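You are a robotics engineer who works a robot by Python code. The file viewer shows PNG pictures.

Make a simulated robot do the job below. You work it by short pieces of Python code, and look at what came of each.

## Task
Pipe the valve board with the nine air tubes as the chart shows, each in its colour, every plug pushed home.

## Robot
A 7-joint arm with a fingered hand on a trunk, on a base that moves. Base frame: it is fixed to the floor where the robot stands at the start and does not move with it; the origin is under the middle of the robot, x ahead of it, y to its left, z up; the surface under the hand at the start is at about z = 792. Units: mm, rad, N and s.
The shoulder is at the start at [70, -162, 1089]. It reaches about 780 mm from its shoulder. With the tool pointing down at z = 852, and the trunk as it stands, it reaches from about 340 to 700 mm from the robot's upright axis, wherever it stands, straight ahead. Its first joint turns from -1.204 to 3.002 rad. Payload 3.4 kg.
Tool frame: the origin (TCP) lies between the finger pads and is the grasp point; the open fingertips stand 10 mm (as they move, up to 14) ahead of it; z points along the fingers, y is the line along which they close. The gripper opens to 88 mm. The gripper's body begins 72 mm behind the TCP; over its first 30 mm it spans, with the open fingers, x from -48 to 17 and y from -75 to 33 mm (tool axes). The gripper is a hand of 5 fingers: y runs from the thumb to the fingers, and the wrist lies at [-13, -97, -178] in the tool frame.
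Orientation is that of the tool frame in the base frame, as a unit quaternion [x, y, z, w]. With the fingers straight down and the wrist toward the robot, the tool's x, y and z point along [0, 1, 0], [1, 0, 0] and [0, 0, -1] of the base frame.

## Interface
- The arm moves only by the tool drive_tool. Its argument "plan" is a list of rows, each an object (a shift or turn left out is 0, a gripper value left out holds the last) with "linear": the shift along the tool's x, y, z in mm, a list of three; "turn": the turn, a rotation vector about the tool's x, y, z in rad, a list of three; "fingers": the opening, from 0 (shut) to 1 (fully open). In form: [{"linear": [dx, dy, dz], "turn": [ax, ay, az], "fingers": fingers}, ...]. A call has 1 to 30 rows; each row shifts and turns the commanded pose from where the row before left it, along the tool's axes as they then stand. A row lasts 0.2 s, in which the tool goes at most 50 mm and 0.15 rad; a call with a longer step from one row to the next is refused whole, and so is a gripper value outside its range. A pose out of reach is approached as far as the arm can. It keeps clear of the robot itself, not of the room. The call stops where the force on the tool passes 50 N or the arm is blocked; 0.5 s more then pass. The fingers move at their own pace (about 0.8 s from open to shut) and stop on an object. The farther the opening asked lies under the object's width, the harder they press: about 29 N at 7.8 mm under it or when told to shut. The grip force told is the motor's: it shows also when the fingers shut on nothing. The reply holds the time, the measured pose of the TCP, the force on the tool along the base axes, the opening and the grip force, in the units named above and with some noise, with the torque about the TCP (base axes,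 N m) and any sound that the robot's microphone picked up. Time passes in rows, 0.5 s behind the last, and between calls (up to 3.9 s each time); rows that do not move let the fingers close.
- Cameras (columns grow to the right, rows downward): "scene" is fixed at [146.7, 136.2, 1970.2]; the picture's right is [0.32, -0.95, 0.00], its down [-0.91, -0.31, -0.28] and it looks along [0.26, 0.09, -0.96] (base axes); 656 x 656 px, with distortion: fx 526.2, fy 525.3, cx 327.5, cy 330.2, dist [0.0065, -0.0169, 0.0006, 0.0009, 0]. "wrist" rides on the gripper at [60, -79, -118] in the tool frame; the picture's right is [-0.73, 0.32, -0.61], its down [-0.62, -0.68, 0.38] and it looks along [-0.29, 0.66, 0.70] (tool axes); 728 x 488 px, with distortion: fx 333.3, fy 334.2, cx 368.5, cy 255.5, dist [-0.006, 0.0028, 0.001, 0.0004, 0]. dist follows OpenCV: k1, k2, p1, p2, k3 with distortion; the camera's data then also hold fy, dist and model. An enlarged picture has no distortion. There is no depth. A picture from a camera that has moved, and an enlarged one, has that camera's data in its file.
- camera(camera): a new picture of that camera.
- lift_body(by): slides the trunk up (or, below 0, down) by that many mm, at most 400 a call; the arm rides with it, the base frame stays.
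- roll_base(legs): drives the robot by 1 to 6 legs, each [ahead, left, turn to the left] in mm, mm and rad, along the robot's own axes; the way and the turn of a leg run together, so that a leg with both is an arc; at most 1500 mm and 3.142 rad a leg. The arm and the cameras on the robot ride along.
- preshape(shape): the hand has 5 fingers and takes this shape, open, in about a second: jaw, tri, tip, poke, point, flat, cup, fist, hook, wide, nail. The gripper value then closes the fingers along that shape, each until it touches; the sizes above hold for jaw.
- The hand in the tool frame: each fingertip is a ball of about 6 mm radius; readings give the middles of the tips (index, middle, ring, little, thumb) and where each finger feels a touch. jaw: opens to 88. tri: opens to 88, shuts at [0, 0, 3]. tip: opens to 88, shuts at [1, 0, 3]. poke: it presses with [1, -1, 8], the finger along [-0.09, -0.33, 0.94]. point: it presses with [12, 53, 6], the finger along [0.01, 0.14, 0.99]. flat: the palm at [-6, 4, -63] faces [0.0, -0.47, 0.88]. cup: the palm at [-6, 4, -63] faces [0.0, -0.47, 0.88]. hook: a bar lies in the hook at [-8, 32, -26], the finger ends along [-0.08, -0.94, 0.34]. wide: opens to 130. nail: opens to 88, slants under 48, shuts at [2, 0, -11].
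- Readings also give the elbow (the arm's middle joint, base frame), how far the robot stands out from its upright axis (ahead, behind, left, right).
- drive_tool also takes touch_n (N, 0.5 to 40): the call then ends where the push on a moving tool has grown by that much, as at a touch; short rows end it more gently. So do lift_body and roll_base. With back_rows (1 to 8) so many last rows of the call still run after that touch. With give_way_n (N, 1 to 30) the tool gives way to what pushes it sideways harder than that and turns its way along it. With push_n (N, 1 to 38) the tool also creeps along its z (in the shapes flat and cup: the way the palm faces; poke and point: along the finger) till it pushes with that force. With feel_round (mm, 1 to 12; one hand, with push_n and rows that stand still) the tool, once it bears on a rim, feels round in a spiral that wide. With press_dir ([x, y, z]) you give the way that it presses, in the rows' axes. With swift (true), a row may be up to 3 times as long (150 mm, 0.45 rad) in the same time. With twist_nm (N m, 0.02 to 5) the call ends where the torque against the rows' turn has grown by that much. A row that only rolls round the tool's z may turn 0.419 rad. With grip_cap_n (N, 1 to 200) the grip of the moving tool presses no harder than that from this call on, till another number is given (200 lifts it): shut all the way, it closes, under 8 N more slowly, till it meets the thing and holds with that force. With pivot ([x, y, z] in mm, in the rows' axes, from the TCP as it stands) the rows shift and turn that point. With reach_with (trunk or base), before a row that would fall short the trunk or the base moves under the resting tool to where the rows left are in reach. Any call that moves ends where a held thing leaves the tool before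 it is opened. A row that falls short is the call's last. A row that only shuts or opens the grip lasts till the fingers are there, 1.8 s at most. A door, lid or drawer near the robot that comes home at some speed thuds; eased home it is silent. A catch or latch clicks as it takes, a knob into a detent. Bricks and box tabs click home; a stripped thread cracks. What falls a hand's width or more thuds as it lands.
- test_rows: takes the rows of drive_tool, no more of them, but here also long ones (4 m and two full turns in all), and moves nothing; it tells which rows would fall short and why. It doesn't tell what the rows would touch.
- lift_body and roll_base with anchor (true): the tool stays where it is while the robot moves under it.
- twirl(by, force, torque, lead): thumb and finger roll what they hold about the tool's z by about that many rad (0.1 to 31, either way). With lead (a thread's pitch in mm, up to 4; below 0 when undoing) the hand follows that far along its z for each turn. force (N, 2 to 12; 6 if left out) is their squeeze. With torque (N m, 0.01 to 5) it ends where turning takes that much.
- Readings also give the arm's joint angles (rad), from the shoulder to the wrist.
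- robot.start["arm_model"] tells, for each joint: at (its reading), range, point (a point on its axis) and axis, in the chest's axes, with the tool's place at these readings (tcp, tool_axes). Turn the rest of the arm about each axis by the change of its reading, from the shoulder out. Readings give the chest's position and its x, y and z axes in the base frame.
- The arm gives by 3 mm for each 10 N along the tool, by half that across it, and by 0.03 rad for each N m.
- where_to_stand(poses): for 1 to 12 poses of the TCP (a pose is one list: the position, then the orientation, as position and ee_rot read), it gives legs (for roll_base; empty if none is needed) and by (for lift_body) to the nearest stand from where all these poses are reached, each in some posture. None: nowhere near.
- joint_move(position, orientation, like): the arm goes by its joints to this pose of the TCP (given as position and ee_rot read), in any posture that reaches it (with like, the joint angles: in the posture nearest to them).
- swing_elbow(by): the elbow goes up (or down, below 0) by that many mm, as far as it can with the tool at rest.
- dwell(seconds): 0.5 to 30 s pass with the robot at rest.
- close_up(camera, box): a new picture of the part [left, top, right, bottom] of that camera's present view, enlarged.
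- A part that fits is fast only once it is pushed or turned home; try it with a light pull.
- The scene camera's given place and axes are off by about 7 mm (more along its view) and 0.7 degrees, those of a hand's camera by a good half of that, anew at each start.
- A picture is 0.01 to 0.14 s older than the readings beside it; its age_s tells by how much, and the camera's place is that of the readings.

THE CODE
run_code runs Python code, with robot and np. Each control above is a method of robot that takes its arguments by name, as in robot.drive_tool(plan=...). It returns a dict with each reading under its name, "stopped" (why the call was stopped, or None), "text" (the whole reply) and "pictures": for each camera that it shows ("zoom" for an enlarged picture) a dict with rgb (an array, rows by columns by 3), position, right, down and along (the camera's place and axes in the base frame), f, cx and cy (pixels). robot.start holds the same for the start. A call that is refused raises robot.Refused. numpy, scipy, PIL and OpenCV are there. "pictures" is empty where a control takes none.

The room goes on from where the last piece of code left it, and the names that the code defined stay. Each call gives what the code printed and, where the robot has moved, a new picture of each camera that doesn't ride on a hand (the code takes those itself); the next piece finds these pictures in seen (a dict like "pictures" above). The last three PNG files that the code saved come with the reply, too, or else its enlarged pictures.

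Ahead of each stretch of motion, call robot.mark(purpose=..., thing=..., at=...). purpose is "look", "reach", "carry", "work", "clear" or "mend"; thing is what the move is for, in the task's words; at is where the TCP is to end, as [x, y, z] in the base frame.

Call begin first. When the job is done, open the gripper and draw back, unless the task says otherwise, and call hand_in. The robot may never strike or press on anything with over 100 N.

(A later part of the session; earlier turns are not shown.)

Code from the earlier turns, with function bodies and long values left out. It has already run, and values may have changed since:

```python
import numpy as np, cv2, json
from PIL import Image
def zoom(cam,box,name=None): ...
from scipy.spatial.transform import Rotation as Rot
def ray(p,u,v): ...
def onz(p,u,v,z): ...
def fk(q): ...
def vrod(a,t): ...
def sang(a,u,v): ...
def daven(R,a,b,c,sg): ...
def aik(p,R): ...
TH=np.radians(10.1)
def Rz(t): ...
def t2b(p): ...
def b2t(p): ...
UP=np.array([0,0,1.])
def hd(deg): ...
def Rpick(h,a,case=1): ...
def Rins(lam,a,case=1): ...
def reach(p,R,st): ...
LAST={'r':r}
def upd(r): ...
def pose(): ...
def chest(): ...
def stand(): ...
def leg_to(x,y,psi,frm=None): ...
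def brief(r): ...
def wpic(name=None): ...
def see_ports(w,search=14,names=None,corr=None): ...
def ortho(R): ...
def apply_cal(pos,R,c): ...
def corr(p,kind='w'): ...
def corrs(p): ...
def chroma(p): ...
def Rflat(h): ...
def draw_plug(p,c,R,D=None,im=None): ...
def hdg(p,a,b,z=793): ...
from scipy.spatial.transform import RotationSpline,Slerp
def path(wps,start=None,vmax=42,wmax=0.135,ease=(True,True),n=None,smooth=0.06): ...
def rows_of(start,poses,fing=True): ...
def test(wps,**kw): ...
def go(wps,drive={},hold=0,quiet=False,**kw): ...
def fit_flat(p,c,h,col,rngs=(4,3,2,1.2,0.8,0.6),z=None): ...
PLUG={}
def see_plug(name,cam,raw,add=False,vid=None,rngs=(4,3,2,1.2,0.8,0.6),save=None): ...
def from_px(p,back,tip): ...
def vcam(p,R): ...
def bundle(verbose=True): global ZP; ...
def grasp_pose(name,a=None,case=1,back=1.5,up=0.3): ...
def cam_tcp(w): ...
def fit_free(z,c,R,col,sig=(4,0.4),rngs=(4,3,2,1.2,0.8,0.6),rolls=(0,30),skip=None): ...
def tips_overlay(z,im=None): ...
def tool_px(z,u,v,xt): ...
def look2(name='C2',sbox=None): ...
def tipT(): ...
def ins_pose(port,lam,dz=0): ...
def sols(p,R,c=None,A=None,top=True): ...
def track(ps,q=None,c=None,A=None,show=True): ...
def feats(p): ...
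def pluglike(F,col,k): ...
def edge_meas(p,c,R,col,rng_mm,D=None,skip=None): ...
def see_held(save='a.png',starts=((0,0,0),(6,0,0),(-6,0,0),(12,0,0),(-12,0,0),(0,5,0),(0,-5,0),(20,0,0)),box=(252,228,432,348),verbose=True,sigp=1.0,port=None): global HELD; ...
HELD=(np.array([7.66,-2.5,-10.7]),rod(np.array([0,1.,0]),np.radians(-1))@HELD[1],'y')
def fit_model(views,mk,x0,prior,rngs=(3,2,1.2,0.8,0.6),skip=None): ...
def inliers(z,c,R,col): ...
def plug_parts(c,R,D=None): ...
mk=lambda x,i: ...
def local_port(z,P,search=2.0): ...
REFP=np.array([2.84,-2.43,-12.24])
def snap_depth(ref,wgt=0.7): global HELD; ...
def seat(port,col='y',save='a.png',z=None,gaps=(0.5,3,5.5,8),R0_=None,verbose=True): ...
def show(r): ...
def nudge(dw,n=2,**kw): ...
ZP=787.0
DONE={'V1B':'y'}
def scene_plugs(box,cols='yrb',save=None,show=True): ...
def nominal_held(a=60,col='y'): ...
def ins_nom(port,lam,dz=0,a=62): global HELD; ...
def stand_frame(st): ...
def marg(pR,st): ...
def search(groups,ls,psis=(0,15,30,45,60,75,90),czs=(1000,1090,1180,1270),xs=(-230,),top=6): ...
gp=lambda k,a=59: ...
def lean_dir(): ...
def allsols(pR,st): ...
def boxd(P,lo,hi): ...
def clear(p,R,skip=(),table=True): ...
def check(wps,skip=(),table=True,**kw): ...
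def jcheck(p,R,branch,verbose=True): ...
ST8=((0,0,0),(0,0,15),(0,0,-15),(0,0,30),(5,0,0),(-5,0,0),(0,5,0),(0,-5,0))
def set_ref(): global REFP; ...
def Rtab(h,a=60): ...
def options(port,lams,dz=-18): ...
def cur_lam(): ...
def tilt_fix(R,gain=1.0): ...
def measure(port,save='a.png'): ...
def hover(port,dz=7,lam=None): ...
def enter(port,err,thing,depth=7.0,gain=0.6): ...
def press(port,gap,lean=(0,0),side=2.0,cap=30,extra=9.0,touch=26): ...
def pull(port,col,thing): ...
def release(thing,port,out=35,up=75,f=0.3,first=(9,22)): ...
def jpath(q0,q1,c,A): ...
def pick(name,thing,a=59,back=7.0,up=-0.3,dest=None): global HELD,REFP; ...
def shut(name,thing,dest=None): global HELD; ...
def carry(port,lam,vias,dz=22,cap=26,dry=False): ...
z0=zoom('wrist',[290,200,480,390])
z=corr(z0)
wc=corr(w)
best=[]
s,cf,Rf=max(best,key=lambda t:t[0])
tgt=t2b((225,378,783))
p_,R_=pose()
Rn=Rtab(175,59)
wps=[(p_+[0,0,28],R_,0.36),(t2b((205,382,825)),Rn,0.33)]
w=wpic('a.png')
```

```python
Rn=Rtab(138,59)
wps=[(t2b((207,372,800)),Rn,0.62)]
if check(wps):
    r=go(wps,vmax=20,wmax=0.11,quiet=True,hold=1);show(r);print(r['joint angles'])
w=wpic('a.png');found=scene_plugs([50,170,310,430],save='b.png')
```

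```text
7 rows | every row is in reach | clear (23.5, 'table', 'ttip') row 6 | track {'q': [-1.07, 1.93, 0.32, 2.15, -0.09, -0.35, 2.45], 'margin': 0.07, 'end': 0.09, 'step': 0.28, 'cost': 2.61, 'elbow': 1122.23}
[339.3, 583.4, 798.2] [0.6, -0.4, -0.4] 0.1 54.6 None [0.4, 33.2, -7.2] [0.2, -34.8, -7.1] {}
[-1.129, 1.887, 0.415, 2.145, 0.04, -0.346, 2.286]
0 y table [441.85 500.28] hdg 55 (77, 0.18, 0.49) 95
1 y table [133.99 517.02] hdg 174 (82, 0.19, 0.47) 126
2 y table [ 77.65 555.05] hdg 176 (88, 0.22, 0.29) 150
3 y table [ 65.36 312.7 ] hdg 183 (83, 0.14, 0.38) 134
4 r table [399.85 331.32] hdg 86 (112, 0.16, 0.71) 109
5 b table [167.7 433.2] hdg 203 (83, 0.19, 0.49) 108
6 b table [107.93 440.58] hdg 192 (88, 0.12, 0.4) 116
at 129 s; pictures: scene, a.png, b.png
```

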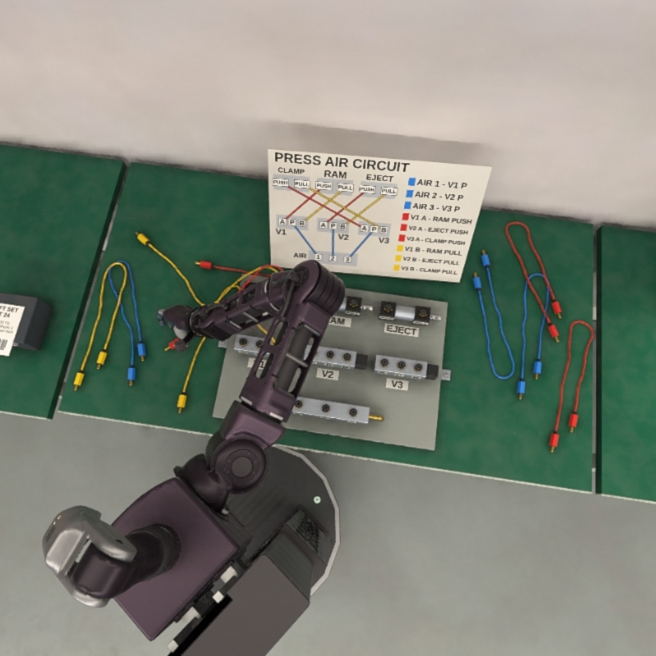

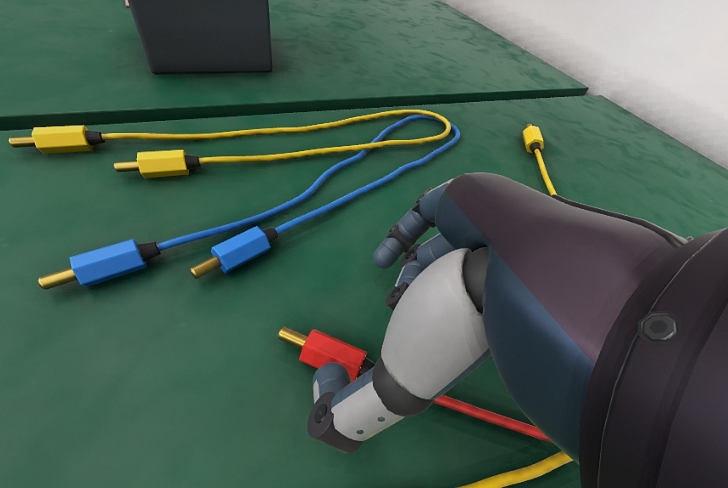

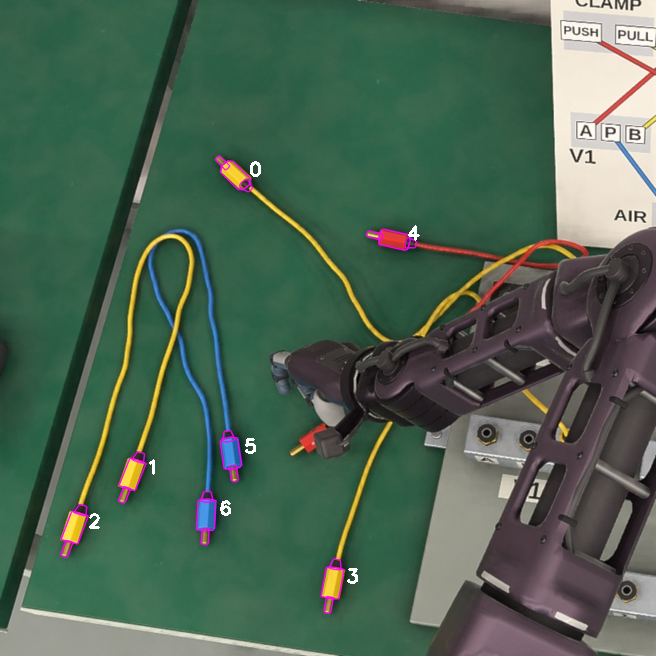

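```python
PLUG['rL2']=found[4];PLUG['B1']=found[0];PLUG['C1']=found[3]
wc=corr(w);a_=onz(wc,279,333,ZP);b_=onz(wc,335,355,ZP);d=(a_-b_)/np.linalg.norm(a_-b_)
PLUG['rL1']=(a_-d*27,np.arctan2(d[1],d[0]),'r');z=see_plug('rL1','wrist',w,save='b.png');print(b2t(PLUG['rL1'][0]))
pg,Rp=gp('rL1');print(check([(pg+[0,0,9],Rp,0.33),(pg,Rp)]))
```

```text
rL1 wrist [329.37 569.7  787.  ] 146.1 d [-0.33 -0.36] -2.4 (75, 0.03, -0.05)
[195.17 359.98 787.  ]
3 rows | every row is in reach | clear (-0.1, 'table', 'ttip') row 2 | track {'q': [-1.14, 1.96, 0.28, 2.17, -0.34, -0.44, 2.69], 'margin': 0.01, 'end': 0.01, 'step': 0.26, 'cost': 0.88, 'elbow': 1119.42}
True
at 129 s; pictures: scene, b.png
```

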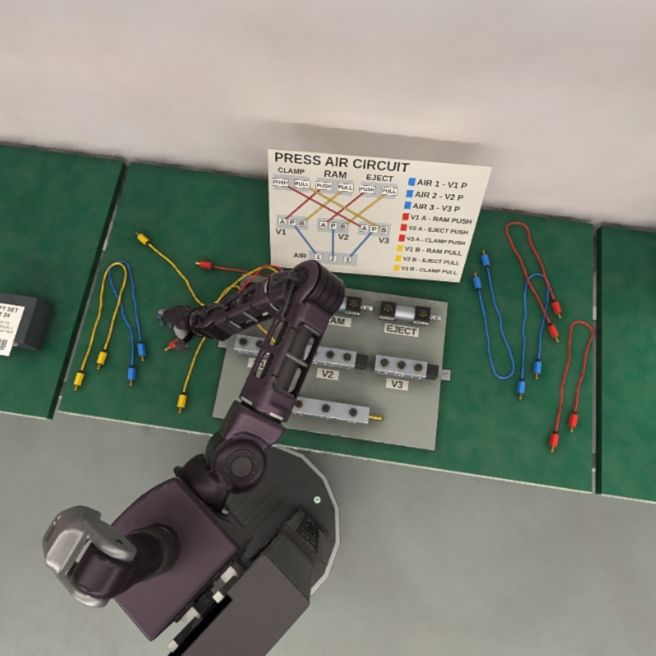

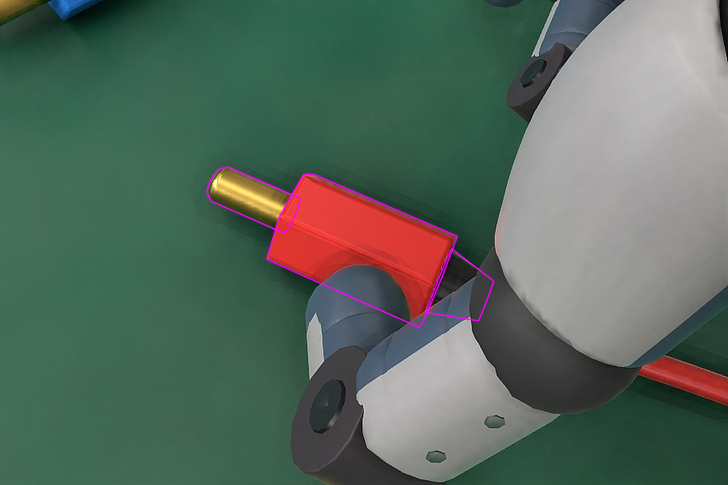

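```python
def pick(name,thing,a=59,back=7.0,up=0.9,dest=None,purpose='reach'):
    pg,Rp=grasp_pose(name,a=a,back=back,up=up);robot.mark(purpose=purpose,thing=thing,at=pg.tolist())
    if pose()[0][2]>pg[2]+13:
        r=go([(pg+[0,0,9],Rp,0.33)],vmax=20 if LAST['f']<0.4 else 6,quiet=True,hold=1)
    see_plug(name,'wrist',wpic(),rngs=(3,2,1.2,.8,.6));pg,Rp=grasp_pose(name,a=a,back=back,up=up)
    r=go([(pg,Rp)],drive=dict(touch_n=2.5),vmax=4,quiet=True);show(r);print('off',pose()[0]-pg)
    if pose()[0][2]>pg[2]+2.0: print('STOPPED HIGH');Image.fromarray(zoom('wrist',[252,200,472,380])['rgb']).save('a.png');return False
    return shut(name,thing,dest)
def shut(name,thing,dest=None):
    global HELD
    r=upd(robot.drive_tool(plan=[{'fingers':0.0},{'linear':[0,0,0]},{'linear':[0,0,0]}],grip_cap_n=5));LAST['f']=0;show(r)
    c,h,col=PLUG[name];p_,R_=pose();HELD=(R_.T@(c-p_)+[0.5,-2,-1.0],R_.T@Rflat(h),col)
    if dest is not None: robot.mark(purpose='carry',thing=thing,at=list(map(float,dest)))
    r=go([(p_+[0,0,14],R_)],vmax=7,drive=dict(grip_cap_n=9),quiet=True);show(r)
    z=see_held('a.png',starts=ST8,sigp=2.5);set_ref();d=HELD[1][:,2];print('deeper than the tips by %.1f'%((REFP-np.array([2.5,-2.4,-11.5]))@np.array([d[2],0,-d[0]])));return True
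pick('rL1','plug of the left red air tube',dest=ins_nom('RAM_PUSH',206,-14)[0],purpose='mend')
```

```text
rL1 wrist [329.42 570.07 787.  ] 146.2 d [0.05 0.37] 0.1 (87, 0.03, 0.0)
[331.9, 569.1, 776.8] [0.1, 0.2, 0.7] 0.1 29.4 None [0.5, 21.0, -11.2] [1.4, -21.4, -12.1] {'touch': [None, [-9.9, 0.2, -20.1], None, None, [-2.8, -23.5, -5.2]]}
off [ 0.19  0.21 -0.59]
[331.6, 568.8, 777.0] [0.3, -1.3, 2.8] 5.6 6.1 None [2.6, 6.8, -9.7] [2.4, -15.5, -11.2] {'mean force': [0.41, -0.09, 0.76], 'touch': [[4.2, 3.0, -9.8], None, None, None, [2.3, -10.5, -8.8]]}
[330.1, 567.9, 789.9] [-0.9, -0.9, -0.2] 8.7 4.3 None [5.9, 5.9, -9.1] [1.8, -15.5, -10.0] {'touch': [[4.7, 2.3, -11.2], None, None, None, [1.7, -10.7, -8.9]]}
held c [ 8.51 -5.16 -9.14] a 61.8 yaw -12.1 hexx [ 0.17 -0.74 -0.65] tip [ 31.77 -10.8    3.35] +- [0.   0.01 0.01] (98, 0.02, -0.05) [84, 84, 84, 84, 84] | world axis [-0.93  0.37  0.04]
pinch on axis [  2.61  -3.73 -12.31] behind centre 6.8
deeper than the tips by 0.7
at 136 s; pictures: scene, a.png
```

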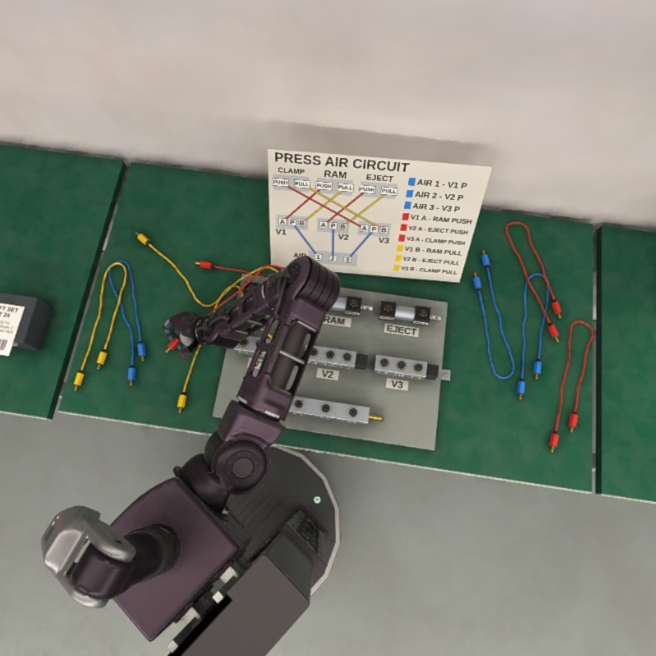

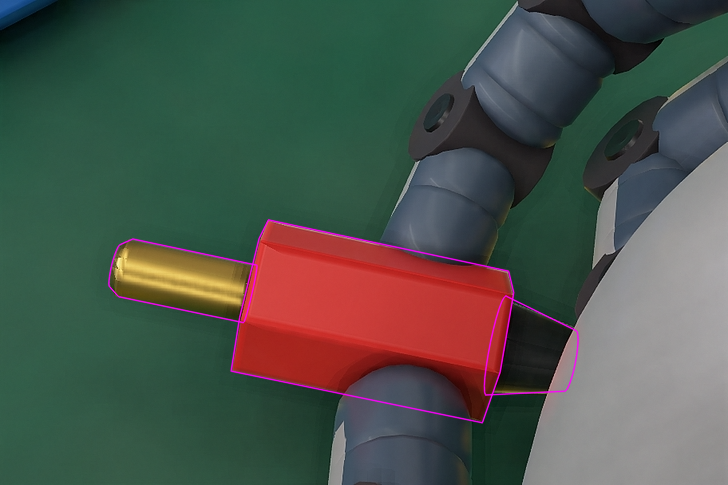

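```python
def carry(port,lam,vias,dz=22,cap=11,dry=False,vmax=34,wmax=0.125):
    p_,R_=pose();p1,R1=ins_pose(port,lam,dz);p2,_=ins_pose(port,lam,-18);sl=Slerp([0,1],Rot.from_matrix([R_,R1]))
    wps=[(t2b(v),sl(f).as_matrix() if np.isscalar(f) else f) for v,f in vias]+[(p1,R1)]
    ok=check(wps+[(p2,R1)],skip=(port,),table=False,vmax=vmax,wmax=wmax)
    if dry or not ok:
        track(path(wps,vmax=vmax,wmax=wmax)[1]);return False
    r=go(wps,drive=dict(grip_cap_n=cap),quiet=True,vmax=vmax,wmax=wmax);show(r);print(r['joint angles'],'elbow',b2t(r['elbow']))
    if r['stopped']:return False
    z=see_held('a.png',port=port);Image.fromarray(wpic()['rgb']).save('b.png');set_ref();options(port,(lam-6,lam,lam+6));return True
vias=[((215,335,880),0.1),((285,215,955),0.5),((330,85,945),0.9)]
carry('RAM_PUSH',206,vias,dry=True)
```

```text
19 rows | every row is in reach | clear (6.5, 'V2', 'cam') row 18 | track {'q': [0.46, 1.96, -1.88, 1.76, -1.91, -1.2, 2.26], 'margin': 0.09, 'end': 0.21, 'step': 0.21, 'cost': 3.6, 'elbow': 1149.57}
[-0.95  2.    0.11  2.22 -0.33 -0.46  2.73] 0.21 [ 252.44   54.78 1149.58]
[-0.38  2.24 -0.4   2.37 -0.56 -0.43  2.91] 0.09 [ 210.34   45.46 1254.39]
[-0.    2.32 -0.79  2.41 -0.91 -0.42  2.84] 0.1 [ 160.79   -7.19 1291.55]
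[ 0.21  2.4  -1.12  2.37 -1.39 -0.53  2.84] 0.14 [ 121.83  -43.33 1303.18]
[ 0.24  2.37 -1.43  2.25 -1.69 -0.85  2.63] 0.19 [ 121.09  -57.16 1292.62]
[ 0.33  2.17 -1.7   1.96 -1.88 -1.13  2.38] 0.28 [ 145.04  -84.7  1237.09]
[ 0.36  2.07 -1.77  1.84 -1.91 -1.21  2.31] 0.2 [ 157.78  -89.55 1209.64]
max step 0.20782774167680285
at 136 s; pictures: scene
```

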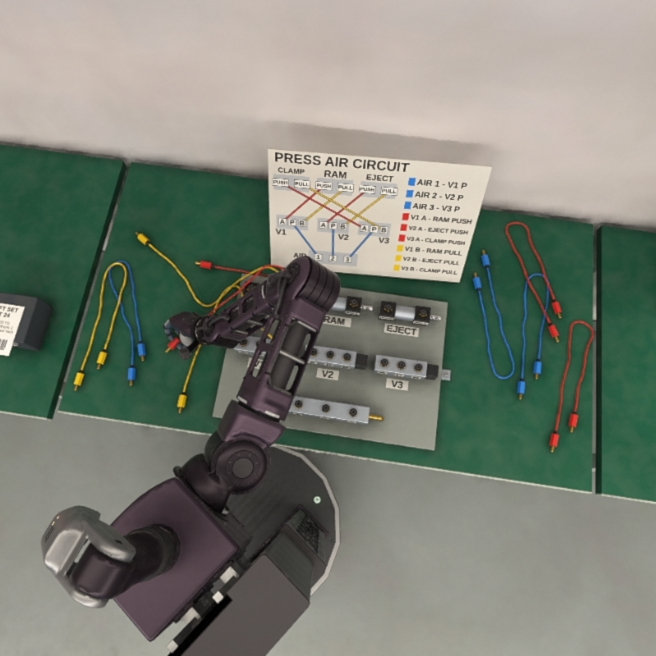

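```python
vias=[((230,335,880),0.1),((300,215,950),0.5),((335,85,940),0.9)]
carry('RAM_PUSH',210,vias)
```

```text
19 rows | every row is in reach | clear (13.7, 'V2', 'cam') row 18 | track {'q': [0.56, 1.96, -1.93, 1.71, -2.03, -1.19, 2.33], 'margin': 0.04, 'end': 0.23, 'step': 0.22, 'cost': 3.89, 'elbow': 1148.69}
[540.4, 294.5, 892.0] [0.6, 0.4, -0.4] 11.0 3.6 None [3.0, 6.2, -9.1] [1.4, -15.2, -11.3] {'touch': [[2.8, 3.0, -9.4], None, None, None, [0.8, -11.5, -9.9]]}
[2.084, 2.513, -1.953, 1.782, -0.752, 0.904, 0.716] elbow [   4.18 -163.24  971.  ]
held c [ 7.29 -4.29 -9.27] a 62.3 yaw -6.2 hexx [ 0.25 -0.73 -0.64] tip [31.05 -7.19  3.23] +- [0.01 0.01 0.02] (98, 0.02, -0.13) [88, 88, 88, 88, 88] | world axis [-0.07  0.08 -0.99] tip-port [ 1.63  4.05 23.65]
pinch on axis [  2.49  -3.7  -11.79] behind centre 5.5
204 cam [256. -72. 844.] (11.0, 'V2', 'cam') [('norm', 0.49), ('flip-', 0.49), ('flip+', 0.11)]
210 cam [268. -81. 844.] (17.0, 'cyl', 'ttip') [('norm', 0.47), ('flip-', 0.47), ('flip+', 0.15)]
216 cam [281. -88. 844.] (17.0, 'cyl', 'ttip') [('norm', 0.45), ('flip-', 0.37), ('flip+', 0.17)]
at 141 s; pictures: scene, a.png, b.png
```

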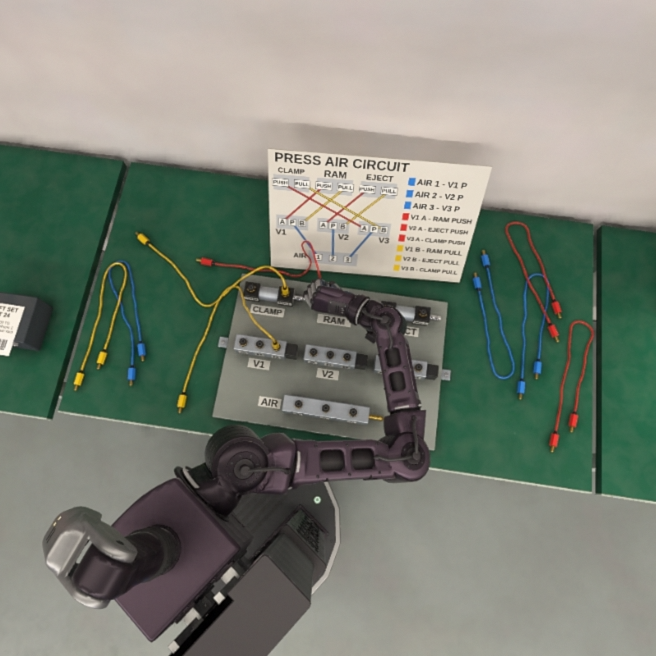

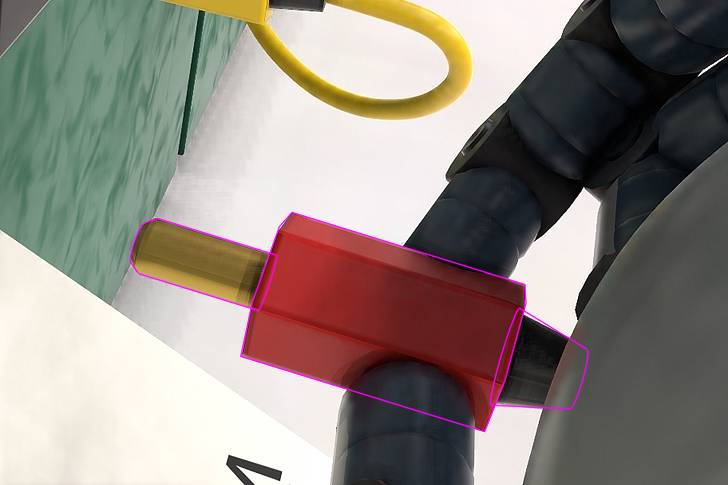

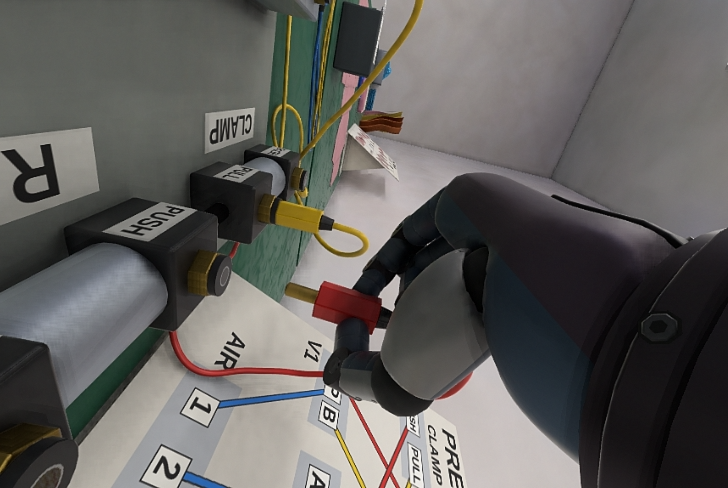

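```python
port='RAM_PUSH';th='plug of the left red air tube into RAM PUSH'
err=hover(port,7,210)
if np.linalg.norm(err[:2])<3.5:
    dep=enter(port,err,th)
    g,c,R=seat(port,'r',save='b.png',gaps=(5,7,9,12,14))
```

```text
held c [ 7.17 -4.17 -9.06] a 62.3 yaw -6.5 hexx [ 0.24 -0.73 -0.64] tip [30.91 -7.23  3.43] +- [0.   0.01 0.02] (97, 0.02, -0.11) [86, 86, 86, 86, 86] | world axis [ 0.01 -0.   -1.  ] tip-port [ 3.27 -0.25  4.86]
depth snap -0.3 ring [ 0.68 -0.14 -0.57] 7.0 tip error [ 2.52 -0.27  5.42]
[535.4, 293.0, 863.7] [0.5, -0.8, 2.7] 11.0 3.5 None [2.9, 5.4, -10.3] [1.0, -14.6, -8.6] {'touch': [[2.9, 2.8, -9.5], None, None, None, [1.3, -12.6, -10.1]]}
depth about 4.9
gap 9.0 lean of top (deg) [-1.81 -0.34] shift [-0.18  0.43] (77, 0.03, -0.15) [(68, 9.0), (68, 9.0), (62, 11.9), (61, 8.9)]
at 144 s; pictures: scene, a.png, b.png
```

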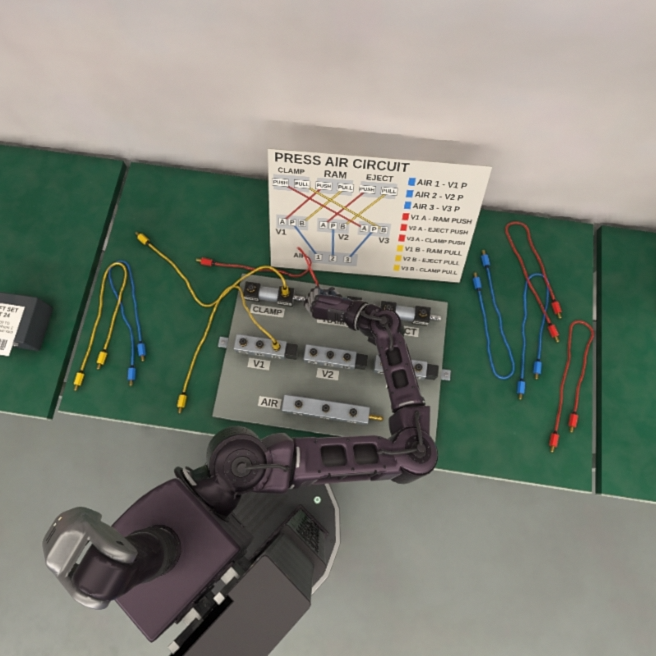

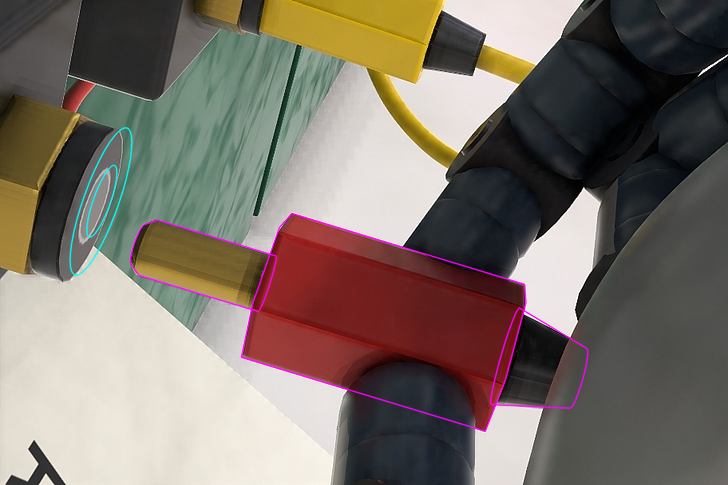

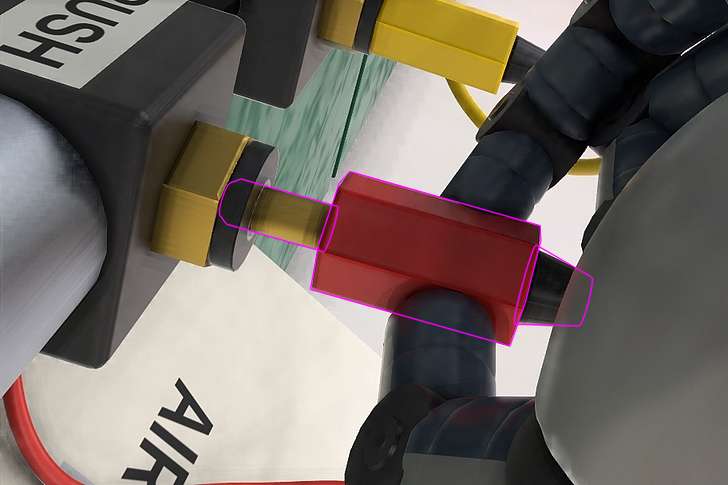

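```python
r=press(port,g,np.degrees(-R[:2,2]),side=1.4,cap=24,extra=10)
if r.get('heard')=='snap':
    ok=pull(port,'r',th)
else: g,c,R=seat(port,'r')
```

```text
[535.3, 292.7, 850.8] [1.7, 3.6, 18.9] 23.8 3.1 None [3.1, 5.3, -9.7] [-0.6, -13.7, -11.1] {'touch': [[3.5, 3.0, -8.2], None, None, None, [-1.6, -9.2, -11.0]], 'heard': 'snap'}
[536.6, 292.3, 853.5] [-1.5, 2.9, 1.0] 24.3 2.8 None [3.1, 5.3, -9.7] [-0.1, -13.3, -11.6] {'touch': [[2.7, 3.6, -10.0], None, None, None, [1.1, -11.4, -10.4]]}
[537.3, 292.1, 854.0] [-1.6, 0.3, -7.0] 24.3 1.7 None [2.5, 6.0, -8.8] [1.4, -13.7, -11.2] {'touch': [[2.5, 3.2, -9.1], None, None, None, [1.0, -10.6, -10.1]]}
gap -0.7 lean of top (deg) [-0.25 -1.21] shift [ 0.49 -0.33] (54, 0.02, 0.06) [(48, -0.7), (48, -0.7), (45, -0.9), (32, 3.0)]
HOLDS
at 148 s; pictures: scene, a.png
```

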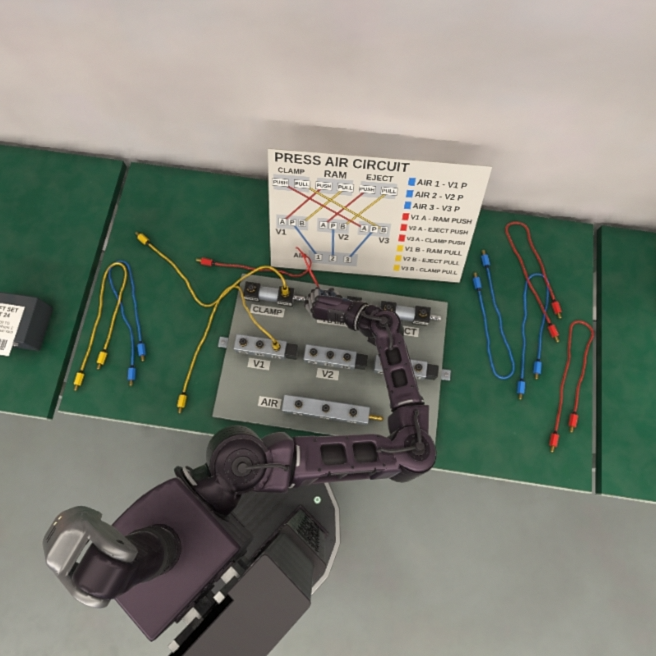

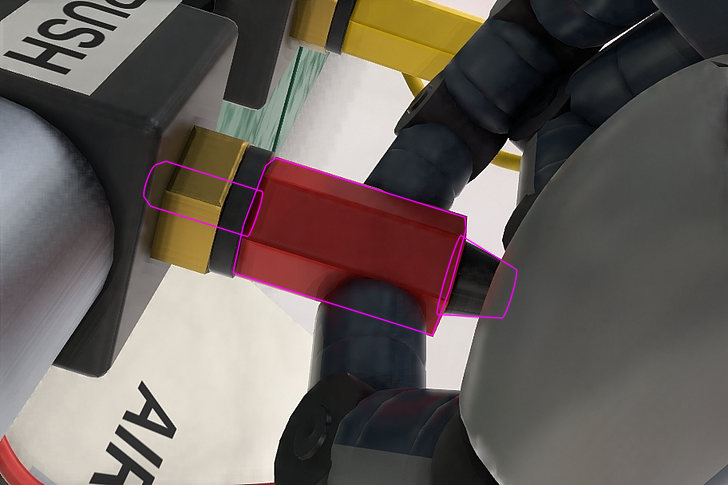

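```python
def pull(port,col,thing):
    F=np.array(LAST['r']['force']);robot.mark(purpose='work',thing=thing,at=(pose()[0]+[0,0,4]).tolist())
    r=nudge([0.25*F[0],0.25*F[1],(F[2]+5.5)*0.53],4)
    if r['force'][2]>-3.0: r=nudge([0,0,(r['force'][2]+5.5)*0.42],2)
    ok=r['force'][2]<-2.8
    g,c,R=seat(port,col,gaps=(0,3))
    if ok and g<1.3:DONE[port]=col
    print('HOLDS' if port in DONE else 'NOT SURE');return port in DONE
release('plug of the left red air tube in RAM PUSH',port,out=30,up=80)
found=scene_plugs([50,170,350,470],save='b.png')
PLUG['C1']=min(found,key=lambda f:np.linalg.norm(f[0]-PLUG['C1'][0]))
pg,Rp=gp('C1');p_,R_=pose();sl=Slerp([0,1],Rot.from_matrix([R_,Rp]))
wps=[(t2b((260,170,975)),sl(0.45).as_matrix(),0.33),(t2b((130,300,930)),sl(0.95).as_matrix(),0.33),(pg+[0,0,30],Rp,0.33)]
check(wps);track(path(wps)[1])
```

```text
clear (24.6, 'V2', 'cam')
time: 150.9 | position: [515.6, 273.4, 936.6] | force: [-0.2, -0.2, 1.5] | torque: [0.0, 0.05, -0.01] | opening: 27.0 | grip_force: 0.1 | joint angles: [1.784, 2.538, -1.806, 1.902, -0.565, 0.869, 0.588] | stopped: None
    joints allow a turn about the tool's z of : [2.443, -2.443]
0 y table [441.7  501.22] hdg 55 (65, 0.2, 0.12) 96
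1 y table [363.11 128.48] hdg 18 (83, 0.5, -0.05) 184
2 y table [224.85 124.64] hdg 35 (84, 0.44, -0.15) 55
3 y table [134.   517.13] hdg 174 (82, 0.23, 0.65) 126
4 y table [ 77.74 555.04] hdg 175 (89, 0.25, 0.4) 139
5 y table [ 65.42 311.3 ] hdg 179 (85, 0.23, 0.47) 123
6 r table [407.71 331.16] hdg 85 (95, 0.17, 0.76) 111
7 b table [167.82 433.48] hdg 203 (85, 0.21, 0.62) 107
8 b table [108.1  440.82] hdg 192 (88, 0.11, 0.52) 112
17 rows | every row is in reach | clear (29.9, 'table', 'ttip') row 16 | track {'q': [-0.97, 2.39, -0.11, 2.34, 1.68, 0.48, 0.31], 'margin': 0.05, 'end': 0.17, 'step': 0.24, 'cost': 5.13, 'elbow': 1054.88}
[ 1.71  2.52 -1.8   1.94 -0.53  0.81  0.62] 0.05 [ -12.64 -194.85 1054.88]
[ 1.09  2.41 -1.53  2.18 -0.2   0.51  0.81] 0.16 [  34.32 -171.93 1192.92]
[ 0.55  2.39 -1.09  2.29  0.07  0.43  1.12] 0.17 [  85.89 -100.24 1279.21]
[ 0.07  2.43 -0.74  2.35  0.49  0.44  1.19] 0.14 [ 134.34   -8.23 1316.63]
[-0.46  2.52 -0.41  2.36  1.08  0.53  0.97] 0.05 [ 184.17  110.26 1301.97]
[-0.91  2.37 -0.12  2.35  1.63  0.44  0.36] 0.16 [ 241.56  141.35 1205.63]
[-0.97  2.39 -0.11  2.34  1.68  0.48  0.31] 0.17 [ 243.02  153.71 1197.47]
max step 0.24338315200187877
at 151 s; pictures: scene, b.png
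```

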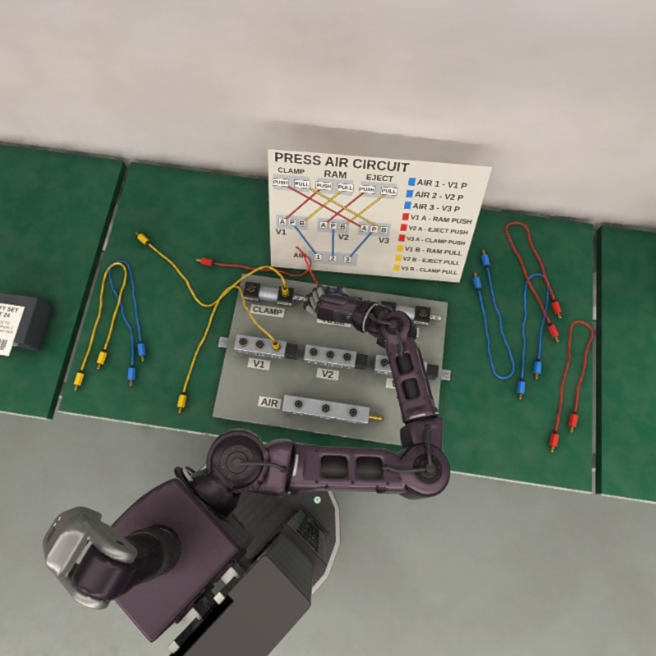

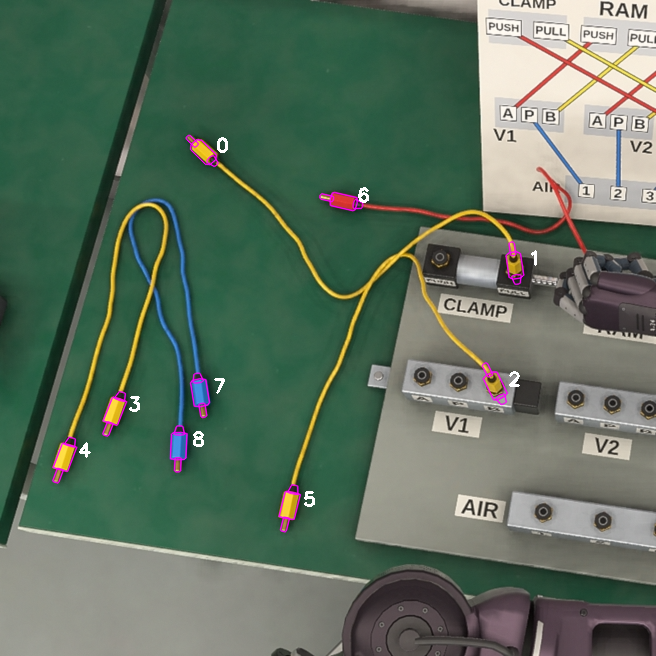

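```python
th='free plug of the first yellow air tube'
robot.mark(purpose='reach',thing=th,at=pg.tolist())
wps[-1]=(pg+[0,0,10],Rp,0.33);wps.insert(2,(pg+[0,0,55],Rp,0.33))
if check(wps):
    r=go(wps,quiet=True,hold=1);show(r);print(r['joint angles'],b2t(r['elbow']))
    pick('C1',th,dest=ins_nom('RAM_PULL',206,-14)[0])
```

```text
18 rows | every row is in reach | clear (9.9, 'table', 'ttip') row 17 | track {'q': [-1.06, 2.34, -0.04, 2.3, 1.71, 0.44, 0.24], 'margin': 0.06, 'end': 0.09, 'step': 0.3, 'cost': 5.35, 'elbow': 1073.28}
[211.5, 497.1, 787.0] [-0.8, 0.0, 0.4] 0.0 28.6 None [1.5, 20.2, -10.1] [1.3, -20.7, -10.6] {}
[-1.127, 1.958, 0.253, 2.313, -0.408, -0.038, 2.222] [ 256.94   54.82 1123.8 ]
C1 wrist [208.37 500.07 787.  ] -168.5 d [-1.8   1.05] 2.3 (111, 0.09, -0.01)
[209.4, 499.7, 779.8] [-0.5, -0.6, 1.0] 0.1 28.6 None [1.5, 20.2, -10.1] [1.3, -20.7, -10.6] {}
off [-1.41 -1.18  2.41]
STOPPED HIGH
at 157 s; pictures: scene, a.png
```

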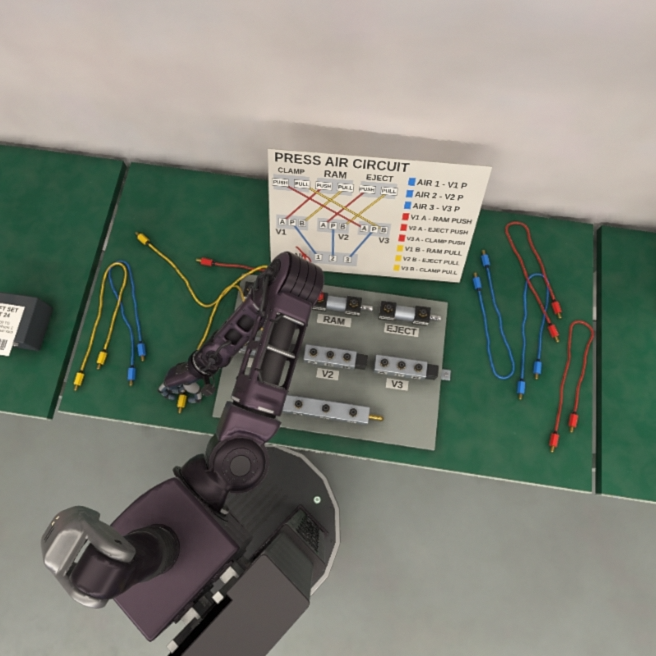

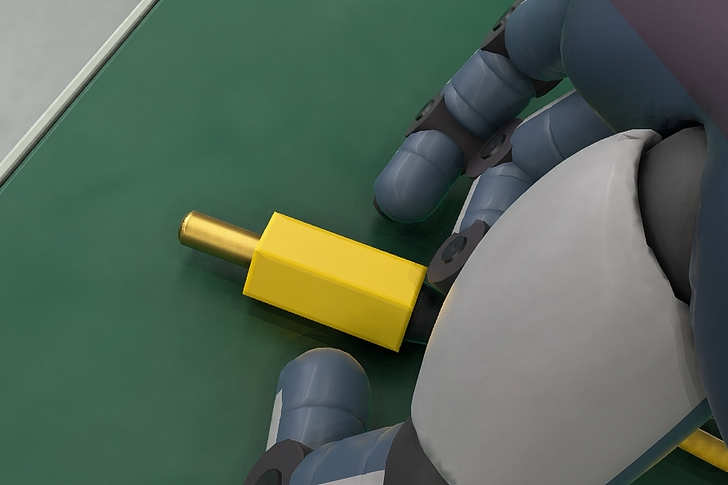

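```python
def settle(pg):
    for i in range(3):
        r=LAST['r'];p=pose()[0]
        if (r.get('touch') and p[2]<pg[2]+1.2) or p[2]<pg[2]-0.3:return True
        if r['stopped'] and p[2]>pg[2]+2:return False
        d=pg-p;d[2]=min(d[2]-0.3,-0.6);r=nudge(d,1,touch_n=2.0)
    return pose()[0][2]<pg[2]+1.2
def pick(name,thing,a=59,back=7.0,up=0.7,dest=None,purpose='reach'):
    pg,Rp=grasp_pose(name,a=a,back=back,up=up);robot.mark(purpose=purpose,thing=thing,at=pg.tolist())
    if pose()[0][2]>pg[2]+13:
        r=go([(pg+[0,0,9],Rp,0.33)],vmax=20 if LAST['f']<0.4 else 6,quiet=True,hold=1)
    see_plug(name,'wrist',wpic(),rngs=(3,2,1.2,.8,.6));pg,Rp=grasp_pose(name,a=a,back=back,up=up)
    r=go([(pg,Rp)],drive=dict(touch_n=2.5),vmax=4,quiet=True);show(r);print('off',pose()[0]-pg)
    if not settle(pg): print('STOPPED HIGH');Image.fromarray(zoom('wrist',[252,200,472,380])['rgb']).save('a.png');return False
    return shut(name,thing,dest)
pg,Rp=grasp_pose('C1',a=59,back=7,up=0.7)
if settle(pg): shut('C1',th,ins_nom('RAM_PULL',206,-14)[0])
vias=[((110,290,880),0.1),((250,150,950),0.55),((330,10,945),0.92)]
carry('RAM_PULL',206,vias,dry=True)
```

```text
[209.1, 500.4, 779.1] [0.1, 0.7, 0.8] 0.1 28.6 None [1.5, 20.2, -10.1] [1.3, -20.7, -10.6] {'touch': [None, [-11.2, 1.3, -19.7], None, None, None], 'out of reach, approached as far as the arm can': 'row 1 (row 1: joint 1, 7 at its end (1 is at the shoulder); short by 5.0 mm and 0.0 rad)'}
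[210.5, 500.7, 776.7] [0.2, 0.0, 1.1] 0.1 28.6 None [1.5, 20.2, -10.1] [1.3, -20.7, -10.6] {'touch': [None, [-10.1, 1.5, -19.8], None, None, None]}
[210.1, 498.7, 777.1] [0.4, -0.1, -0.5] 5.2 10.6 None [2.4, 9.3, -10.8] [2.2, -13.7, -10.9] {'mean force': [0.19, 0.19, 0.9], 'touch': [[2.3, 6.0, -11.5], None, None, None, [1.7, -10.5, -10.9]]}
[211.0, 500.9, 789.5] [-0.3, 0.0, 0.2] 9.0 9.5 None [2.4, 9.3, -10.8] [2.0, -14.0, -11.9] {'touch': [[2.6, 5.9, -12.3], None, None, None, [2.5, -8.0, -11.6]]}
held c [  7.19  -1.92 -13.11] a 65.3 yaw -1.7 hexx [-0.09 -0.99  0.13] tip [31.7  -2.7  -1.83] +- [0.16 0.15 0.35] (88, 0.02, -0.1) [79, 79, 79, 79, 79] | world axis [-0.97 -0.22  0.1 ]
pinch on axis [  3.95  -1.82 -14.6 ] behind centre 3.6
deeper than the tips by 3.4
20 rows | every row is in reach | clear (16.4, 'cyl', 'ttip') row 19 | track {'q': [1.18, 2.14, -2.25, 1.49, 0.62, 1.07, -0.62], 'margin': 0.06, 'end': 0.32, 'step': 2.37, 'cost': 38.5, 'elbow': 1132.51}
[-1.04  1.95  0.23  2.33  1.19 -0.05  0.61] 0.11 [ 253.72   47.56 1132.5 ]
[-0.49  2.41 -0.42  2.43  1.33  0.38  0.52] 0.08 [ 202.36   95.13 1279.4 ]
[-0.09  2.48 -0.84  2.44  1.04  0.43  0.42] 0.07 [ 145.86   28.66 1323.28]
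[ 0.22  2.51 -1.19  2.34  0.83  0.52  0.21] 0.06 [  97.77  -36.65 1325.03]
[ 0.46  2.46 -1.54  2.15  0.77  0.71 -0.19] 0.11 [  74.82  -90.81 1294.27]
[ 0.78  2.32 -1.87  1.81  0.69  0.96 -0.49] 0.25 [  73.95 -140.27 1225.65]
[ 0.91  2.16 -2.09  1.56  0.75  1.13 -0.65] 0.28 [ 100.71 -145.86 1178.14]
[ 0.91  2.16 -2.09  1.56  0.75  1.13 -0.65] 0.28 [ 100.71 -145.86 1178.14]
max step 2.373004006344328
at 162 s; pictures: scene, a.png
```

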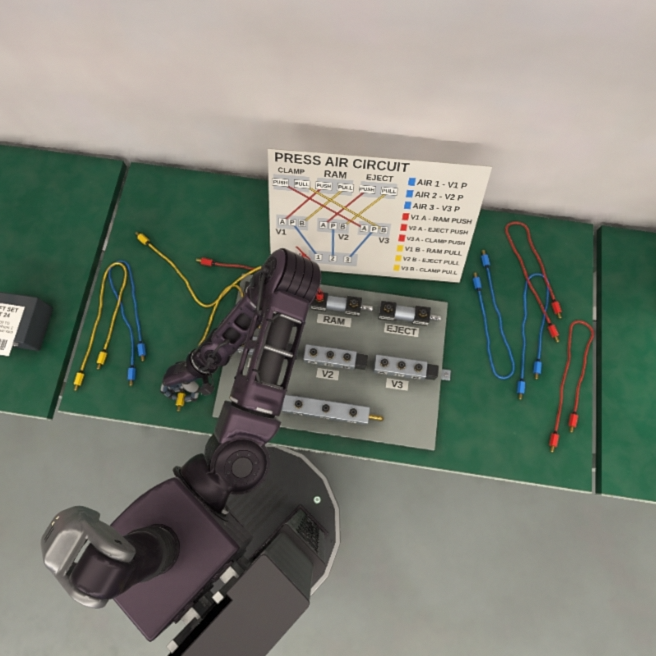

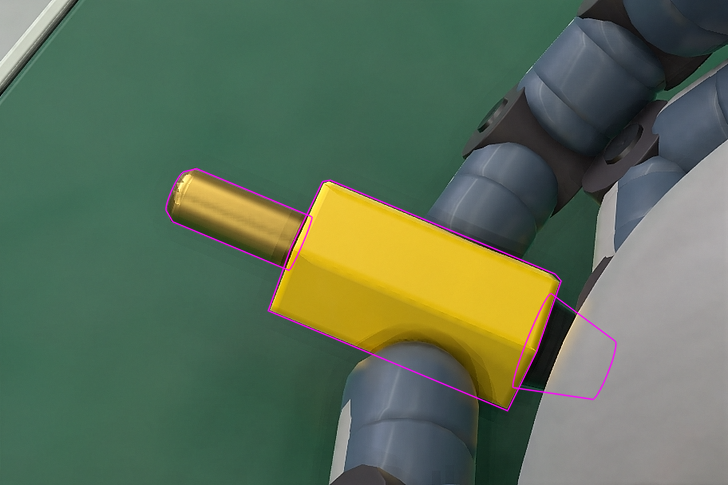

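```python
p_,R_=pose();p1,R1=ins_pose('RAM_PULL',206,22);sl=Slerp([0,1],Rot.from_matrix([R_,R1]))
wps=[(t2b((120,295,880)),sl(0.05).as_matrix()),(t2b((240,190,945)),sl(0.45).as_matrix()),(t2b((295,60,945)),sl(0.8).as_matrix())]
if check(wps,vmax=34,wmax=0.125):
    r=go(wps,drive=dict(grip_cap_n=10),quiet=True,vmax=34,wmax=0.125,hold=2);show(r);print(r['joint angles'],'elbow',b2t(r['elbow']))
    z=see_held('a.png');Image.fromarray(wpic()['rgb']).save('b.png');zs=zoom('scene',[130,200,370,440],'c.png')
```

```text
16 rows | every row is in reach | clear (22.8, 'table', 'ttip') row 0 | track {'q': [0.93, 2.47, -1.67, 2.11, 0.25, 0.59, 0.14], 'margin': 0.1, 'end': 0.1, 'step': 2.64, 'cost': 45.45, 'elbow': 1131.24}
[480.1, 289.8, 941.3] [-0.1, -0.7, -0.2] 10.0 8.9 None [2.4, 9.3, -10.8] [2.2, -13.1, -11.5] {'mean force': [-0.28, -0.4, -0.32], 'touch': [[2.9, 5.4, -11.9], None, None, None, [1.8, -9.0, -11.9]]}
[1.522, 2.513, -1.674, 2.105, -0.686, 0.731, 1.021] elbow [ -14.32 -191.83 1100.8 ]
held c [  6.53  -0.72 -12.49] a 69.5 yaw -3.4 hexx [-0.11 -0.98  0.13] tip [31.78 -2.34 -3.06] +- [0.03 0.05 0.08] (94, 0.03, 0.02) [82, 82, 82, 82, 82] | world axis [-0.35 -0.19 -0.92]
at 166 s; pictures: scene, a.png, b.png, c.png
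```

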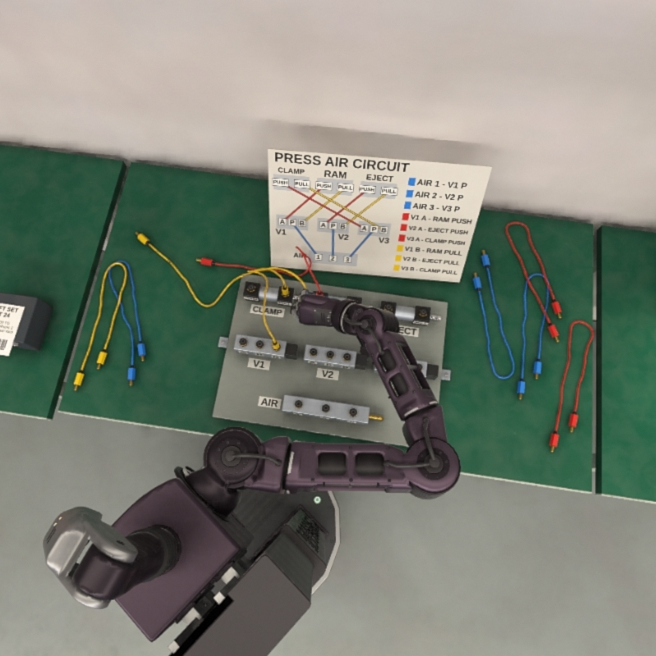

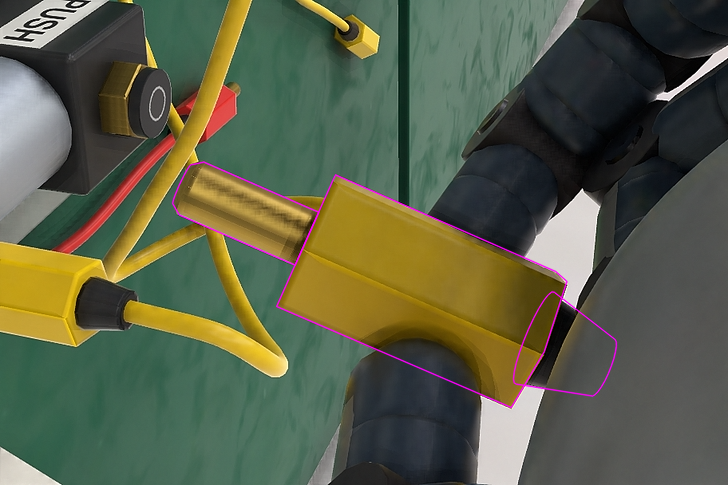

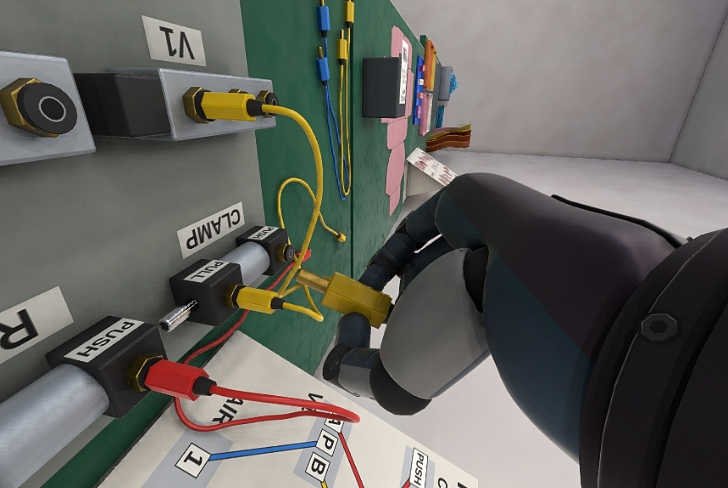

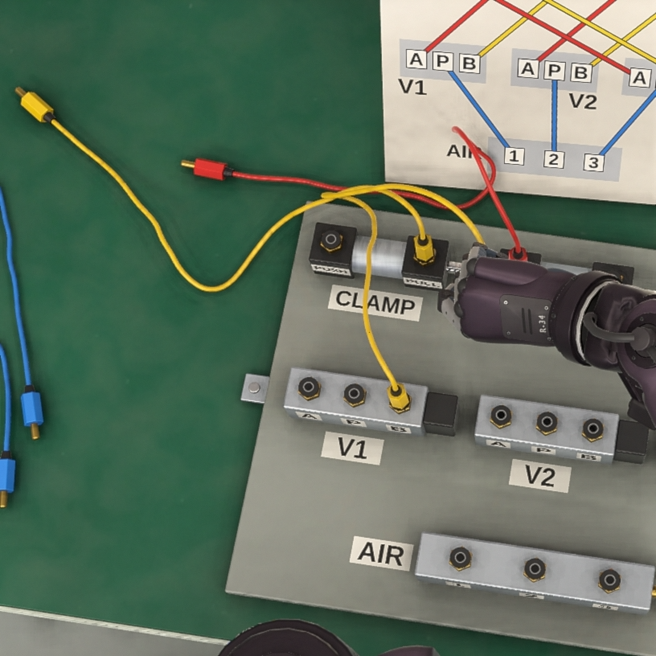

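```python
set_ref();carry('RAM_PULL',207,[((325,-25,935),0.8)],cap=10,vmax=24)
zs=zoom('scene',[200,220,400,420],'c.png')
```

```text
pinch on axis [  3.42  -0.53 -13.65] behind centre 3.3
10 rows | every row is in reach | clear (15.7, 'cyl', 'ttip') row 9 | track {'q': [1.74, 2.39, -2.17, 1.46, -0.07, 0.99, -0.16], 'margin': 0.01, 'end': 0.18, 'step': 0.22, 'cost': 2.09, 'elbow': 1042.23}
[559.3, 215.1, 890.0] [-0.5, -0.4, -0.1] 9.8 8.9 None [2.4, 9.3, -10.8] [2.2, -13.1, -11.5] {'touch': [[2.9, 5.3, -11.7], None, None, None, [2.0, -9.2, -12.0]]}
[1.868, 2.492, -1.951, 1.548, -0.407, 1.023, 0.18] elbow [  -2.54 -185.6  1018.3 ]
held c [  6.55  -0.85 -12.69] a 69.5 yaw -4.0 hexx [-0.13 -0.98  0.15] tip [31.78 -2.73 -3.27] +- [0.04 0.1  0.17] (80, 0.03, -0.04) [65, 64, 64, 64, 63] | world axis [ 0.01 -0.01 -1.  ] tip-port [ 4.18  2.68 21.88]
pinch on axis [  3.5   -0.62 -13.83] behind centre 3.3
201 cam [ 258. -152.  829.] (8.2, 'V3', 'cam') [('norm', 0.28), ('flip-', 0.27), ('flip+', 0.01)]
207 cam [ 270. -160.  829.] (15.5, 'cyl', 'ttip') [('norm', 0.29), ('flip-', 0.24), ('flip+', 0.04)]
213 cam [ 283. -167.  829.] (15.5, 'cyl', 'ttip') [('norm', 0.27), ('flip-', 0.19), ('flip+', 0.06)]
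at 169 s; pictures: scene, a.png, b.png, c.png
```

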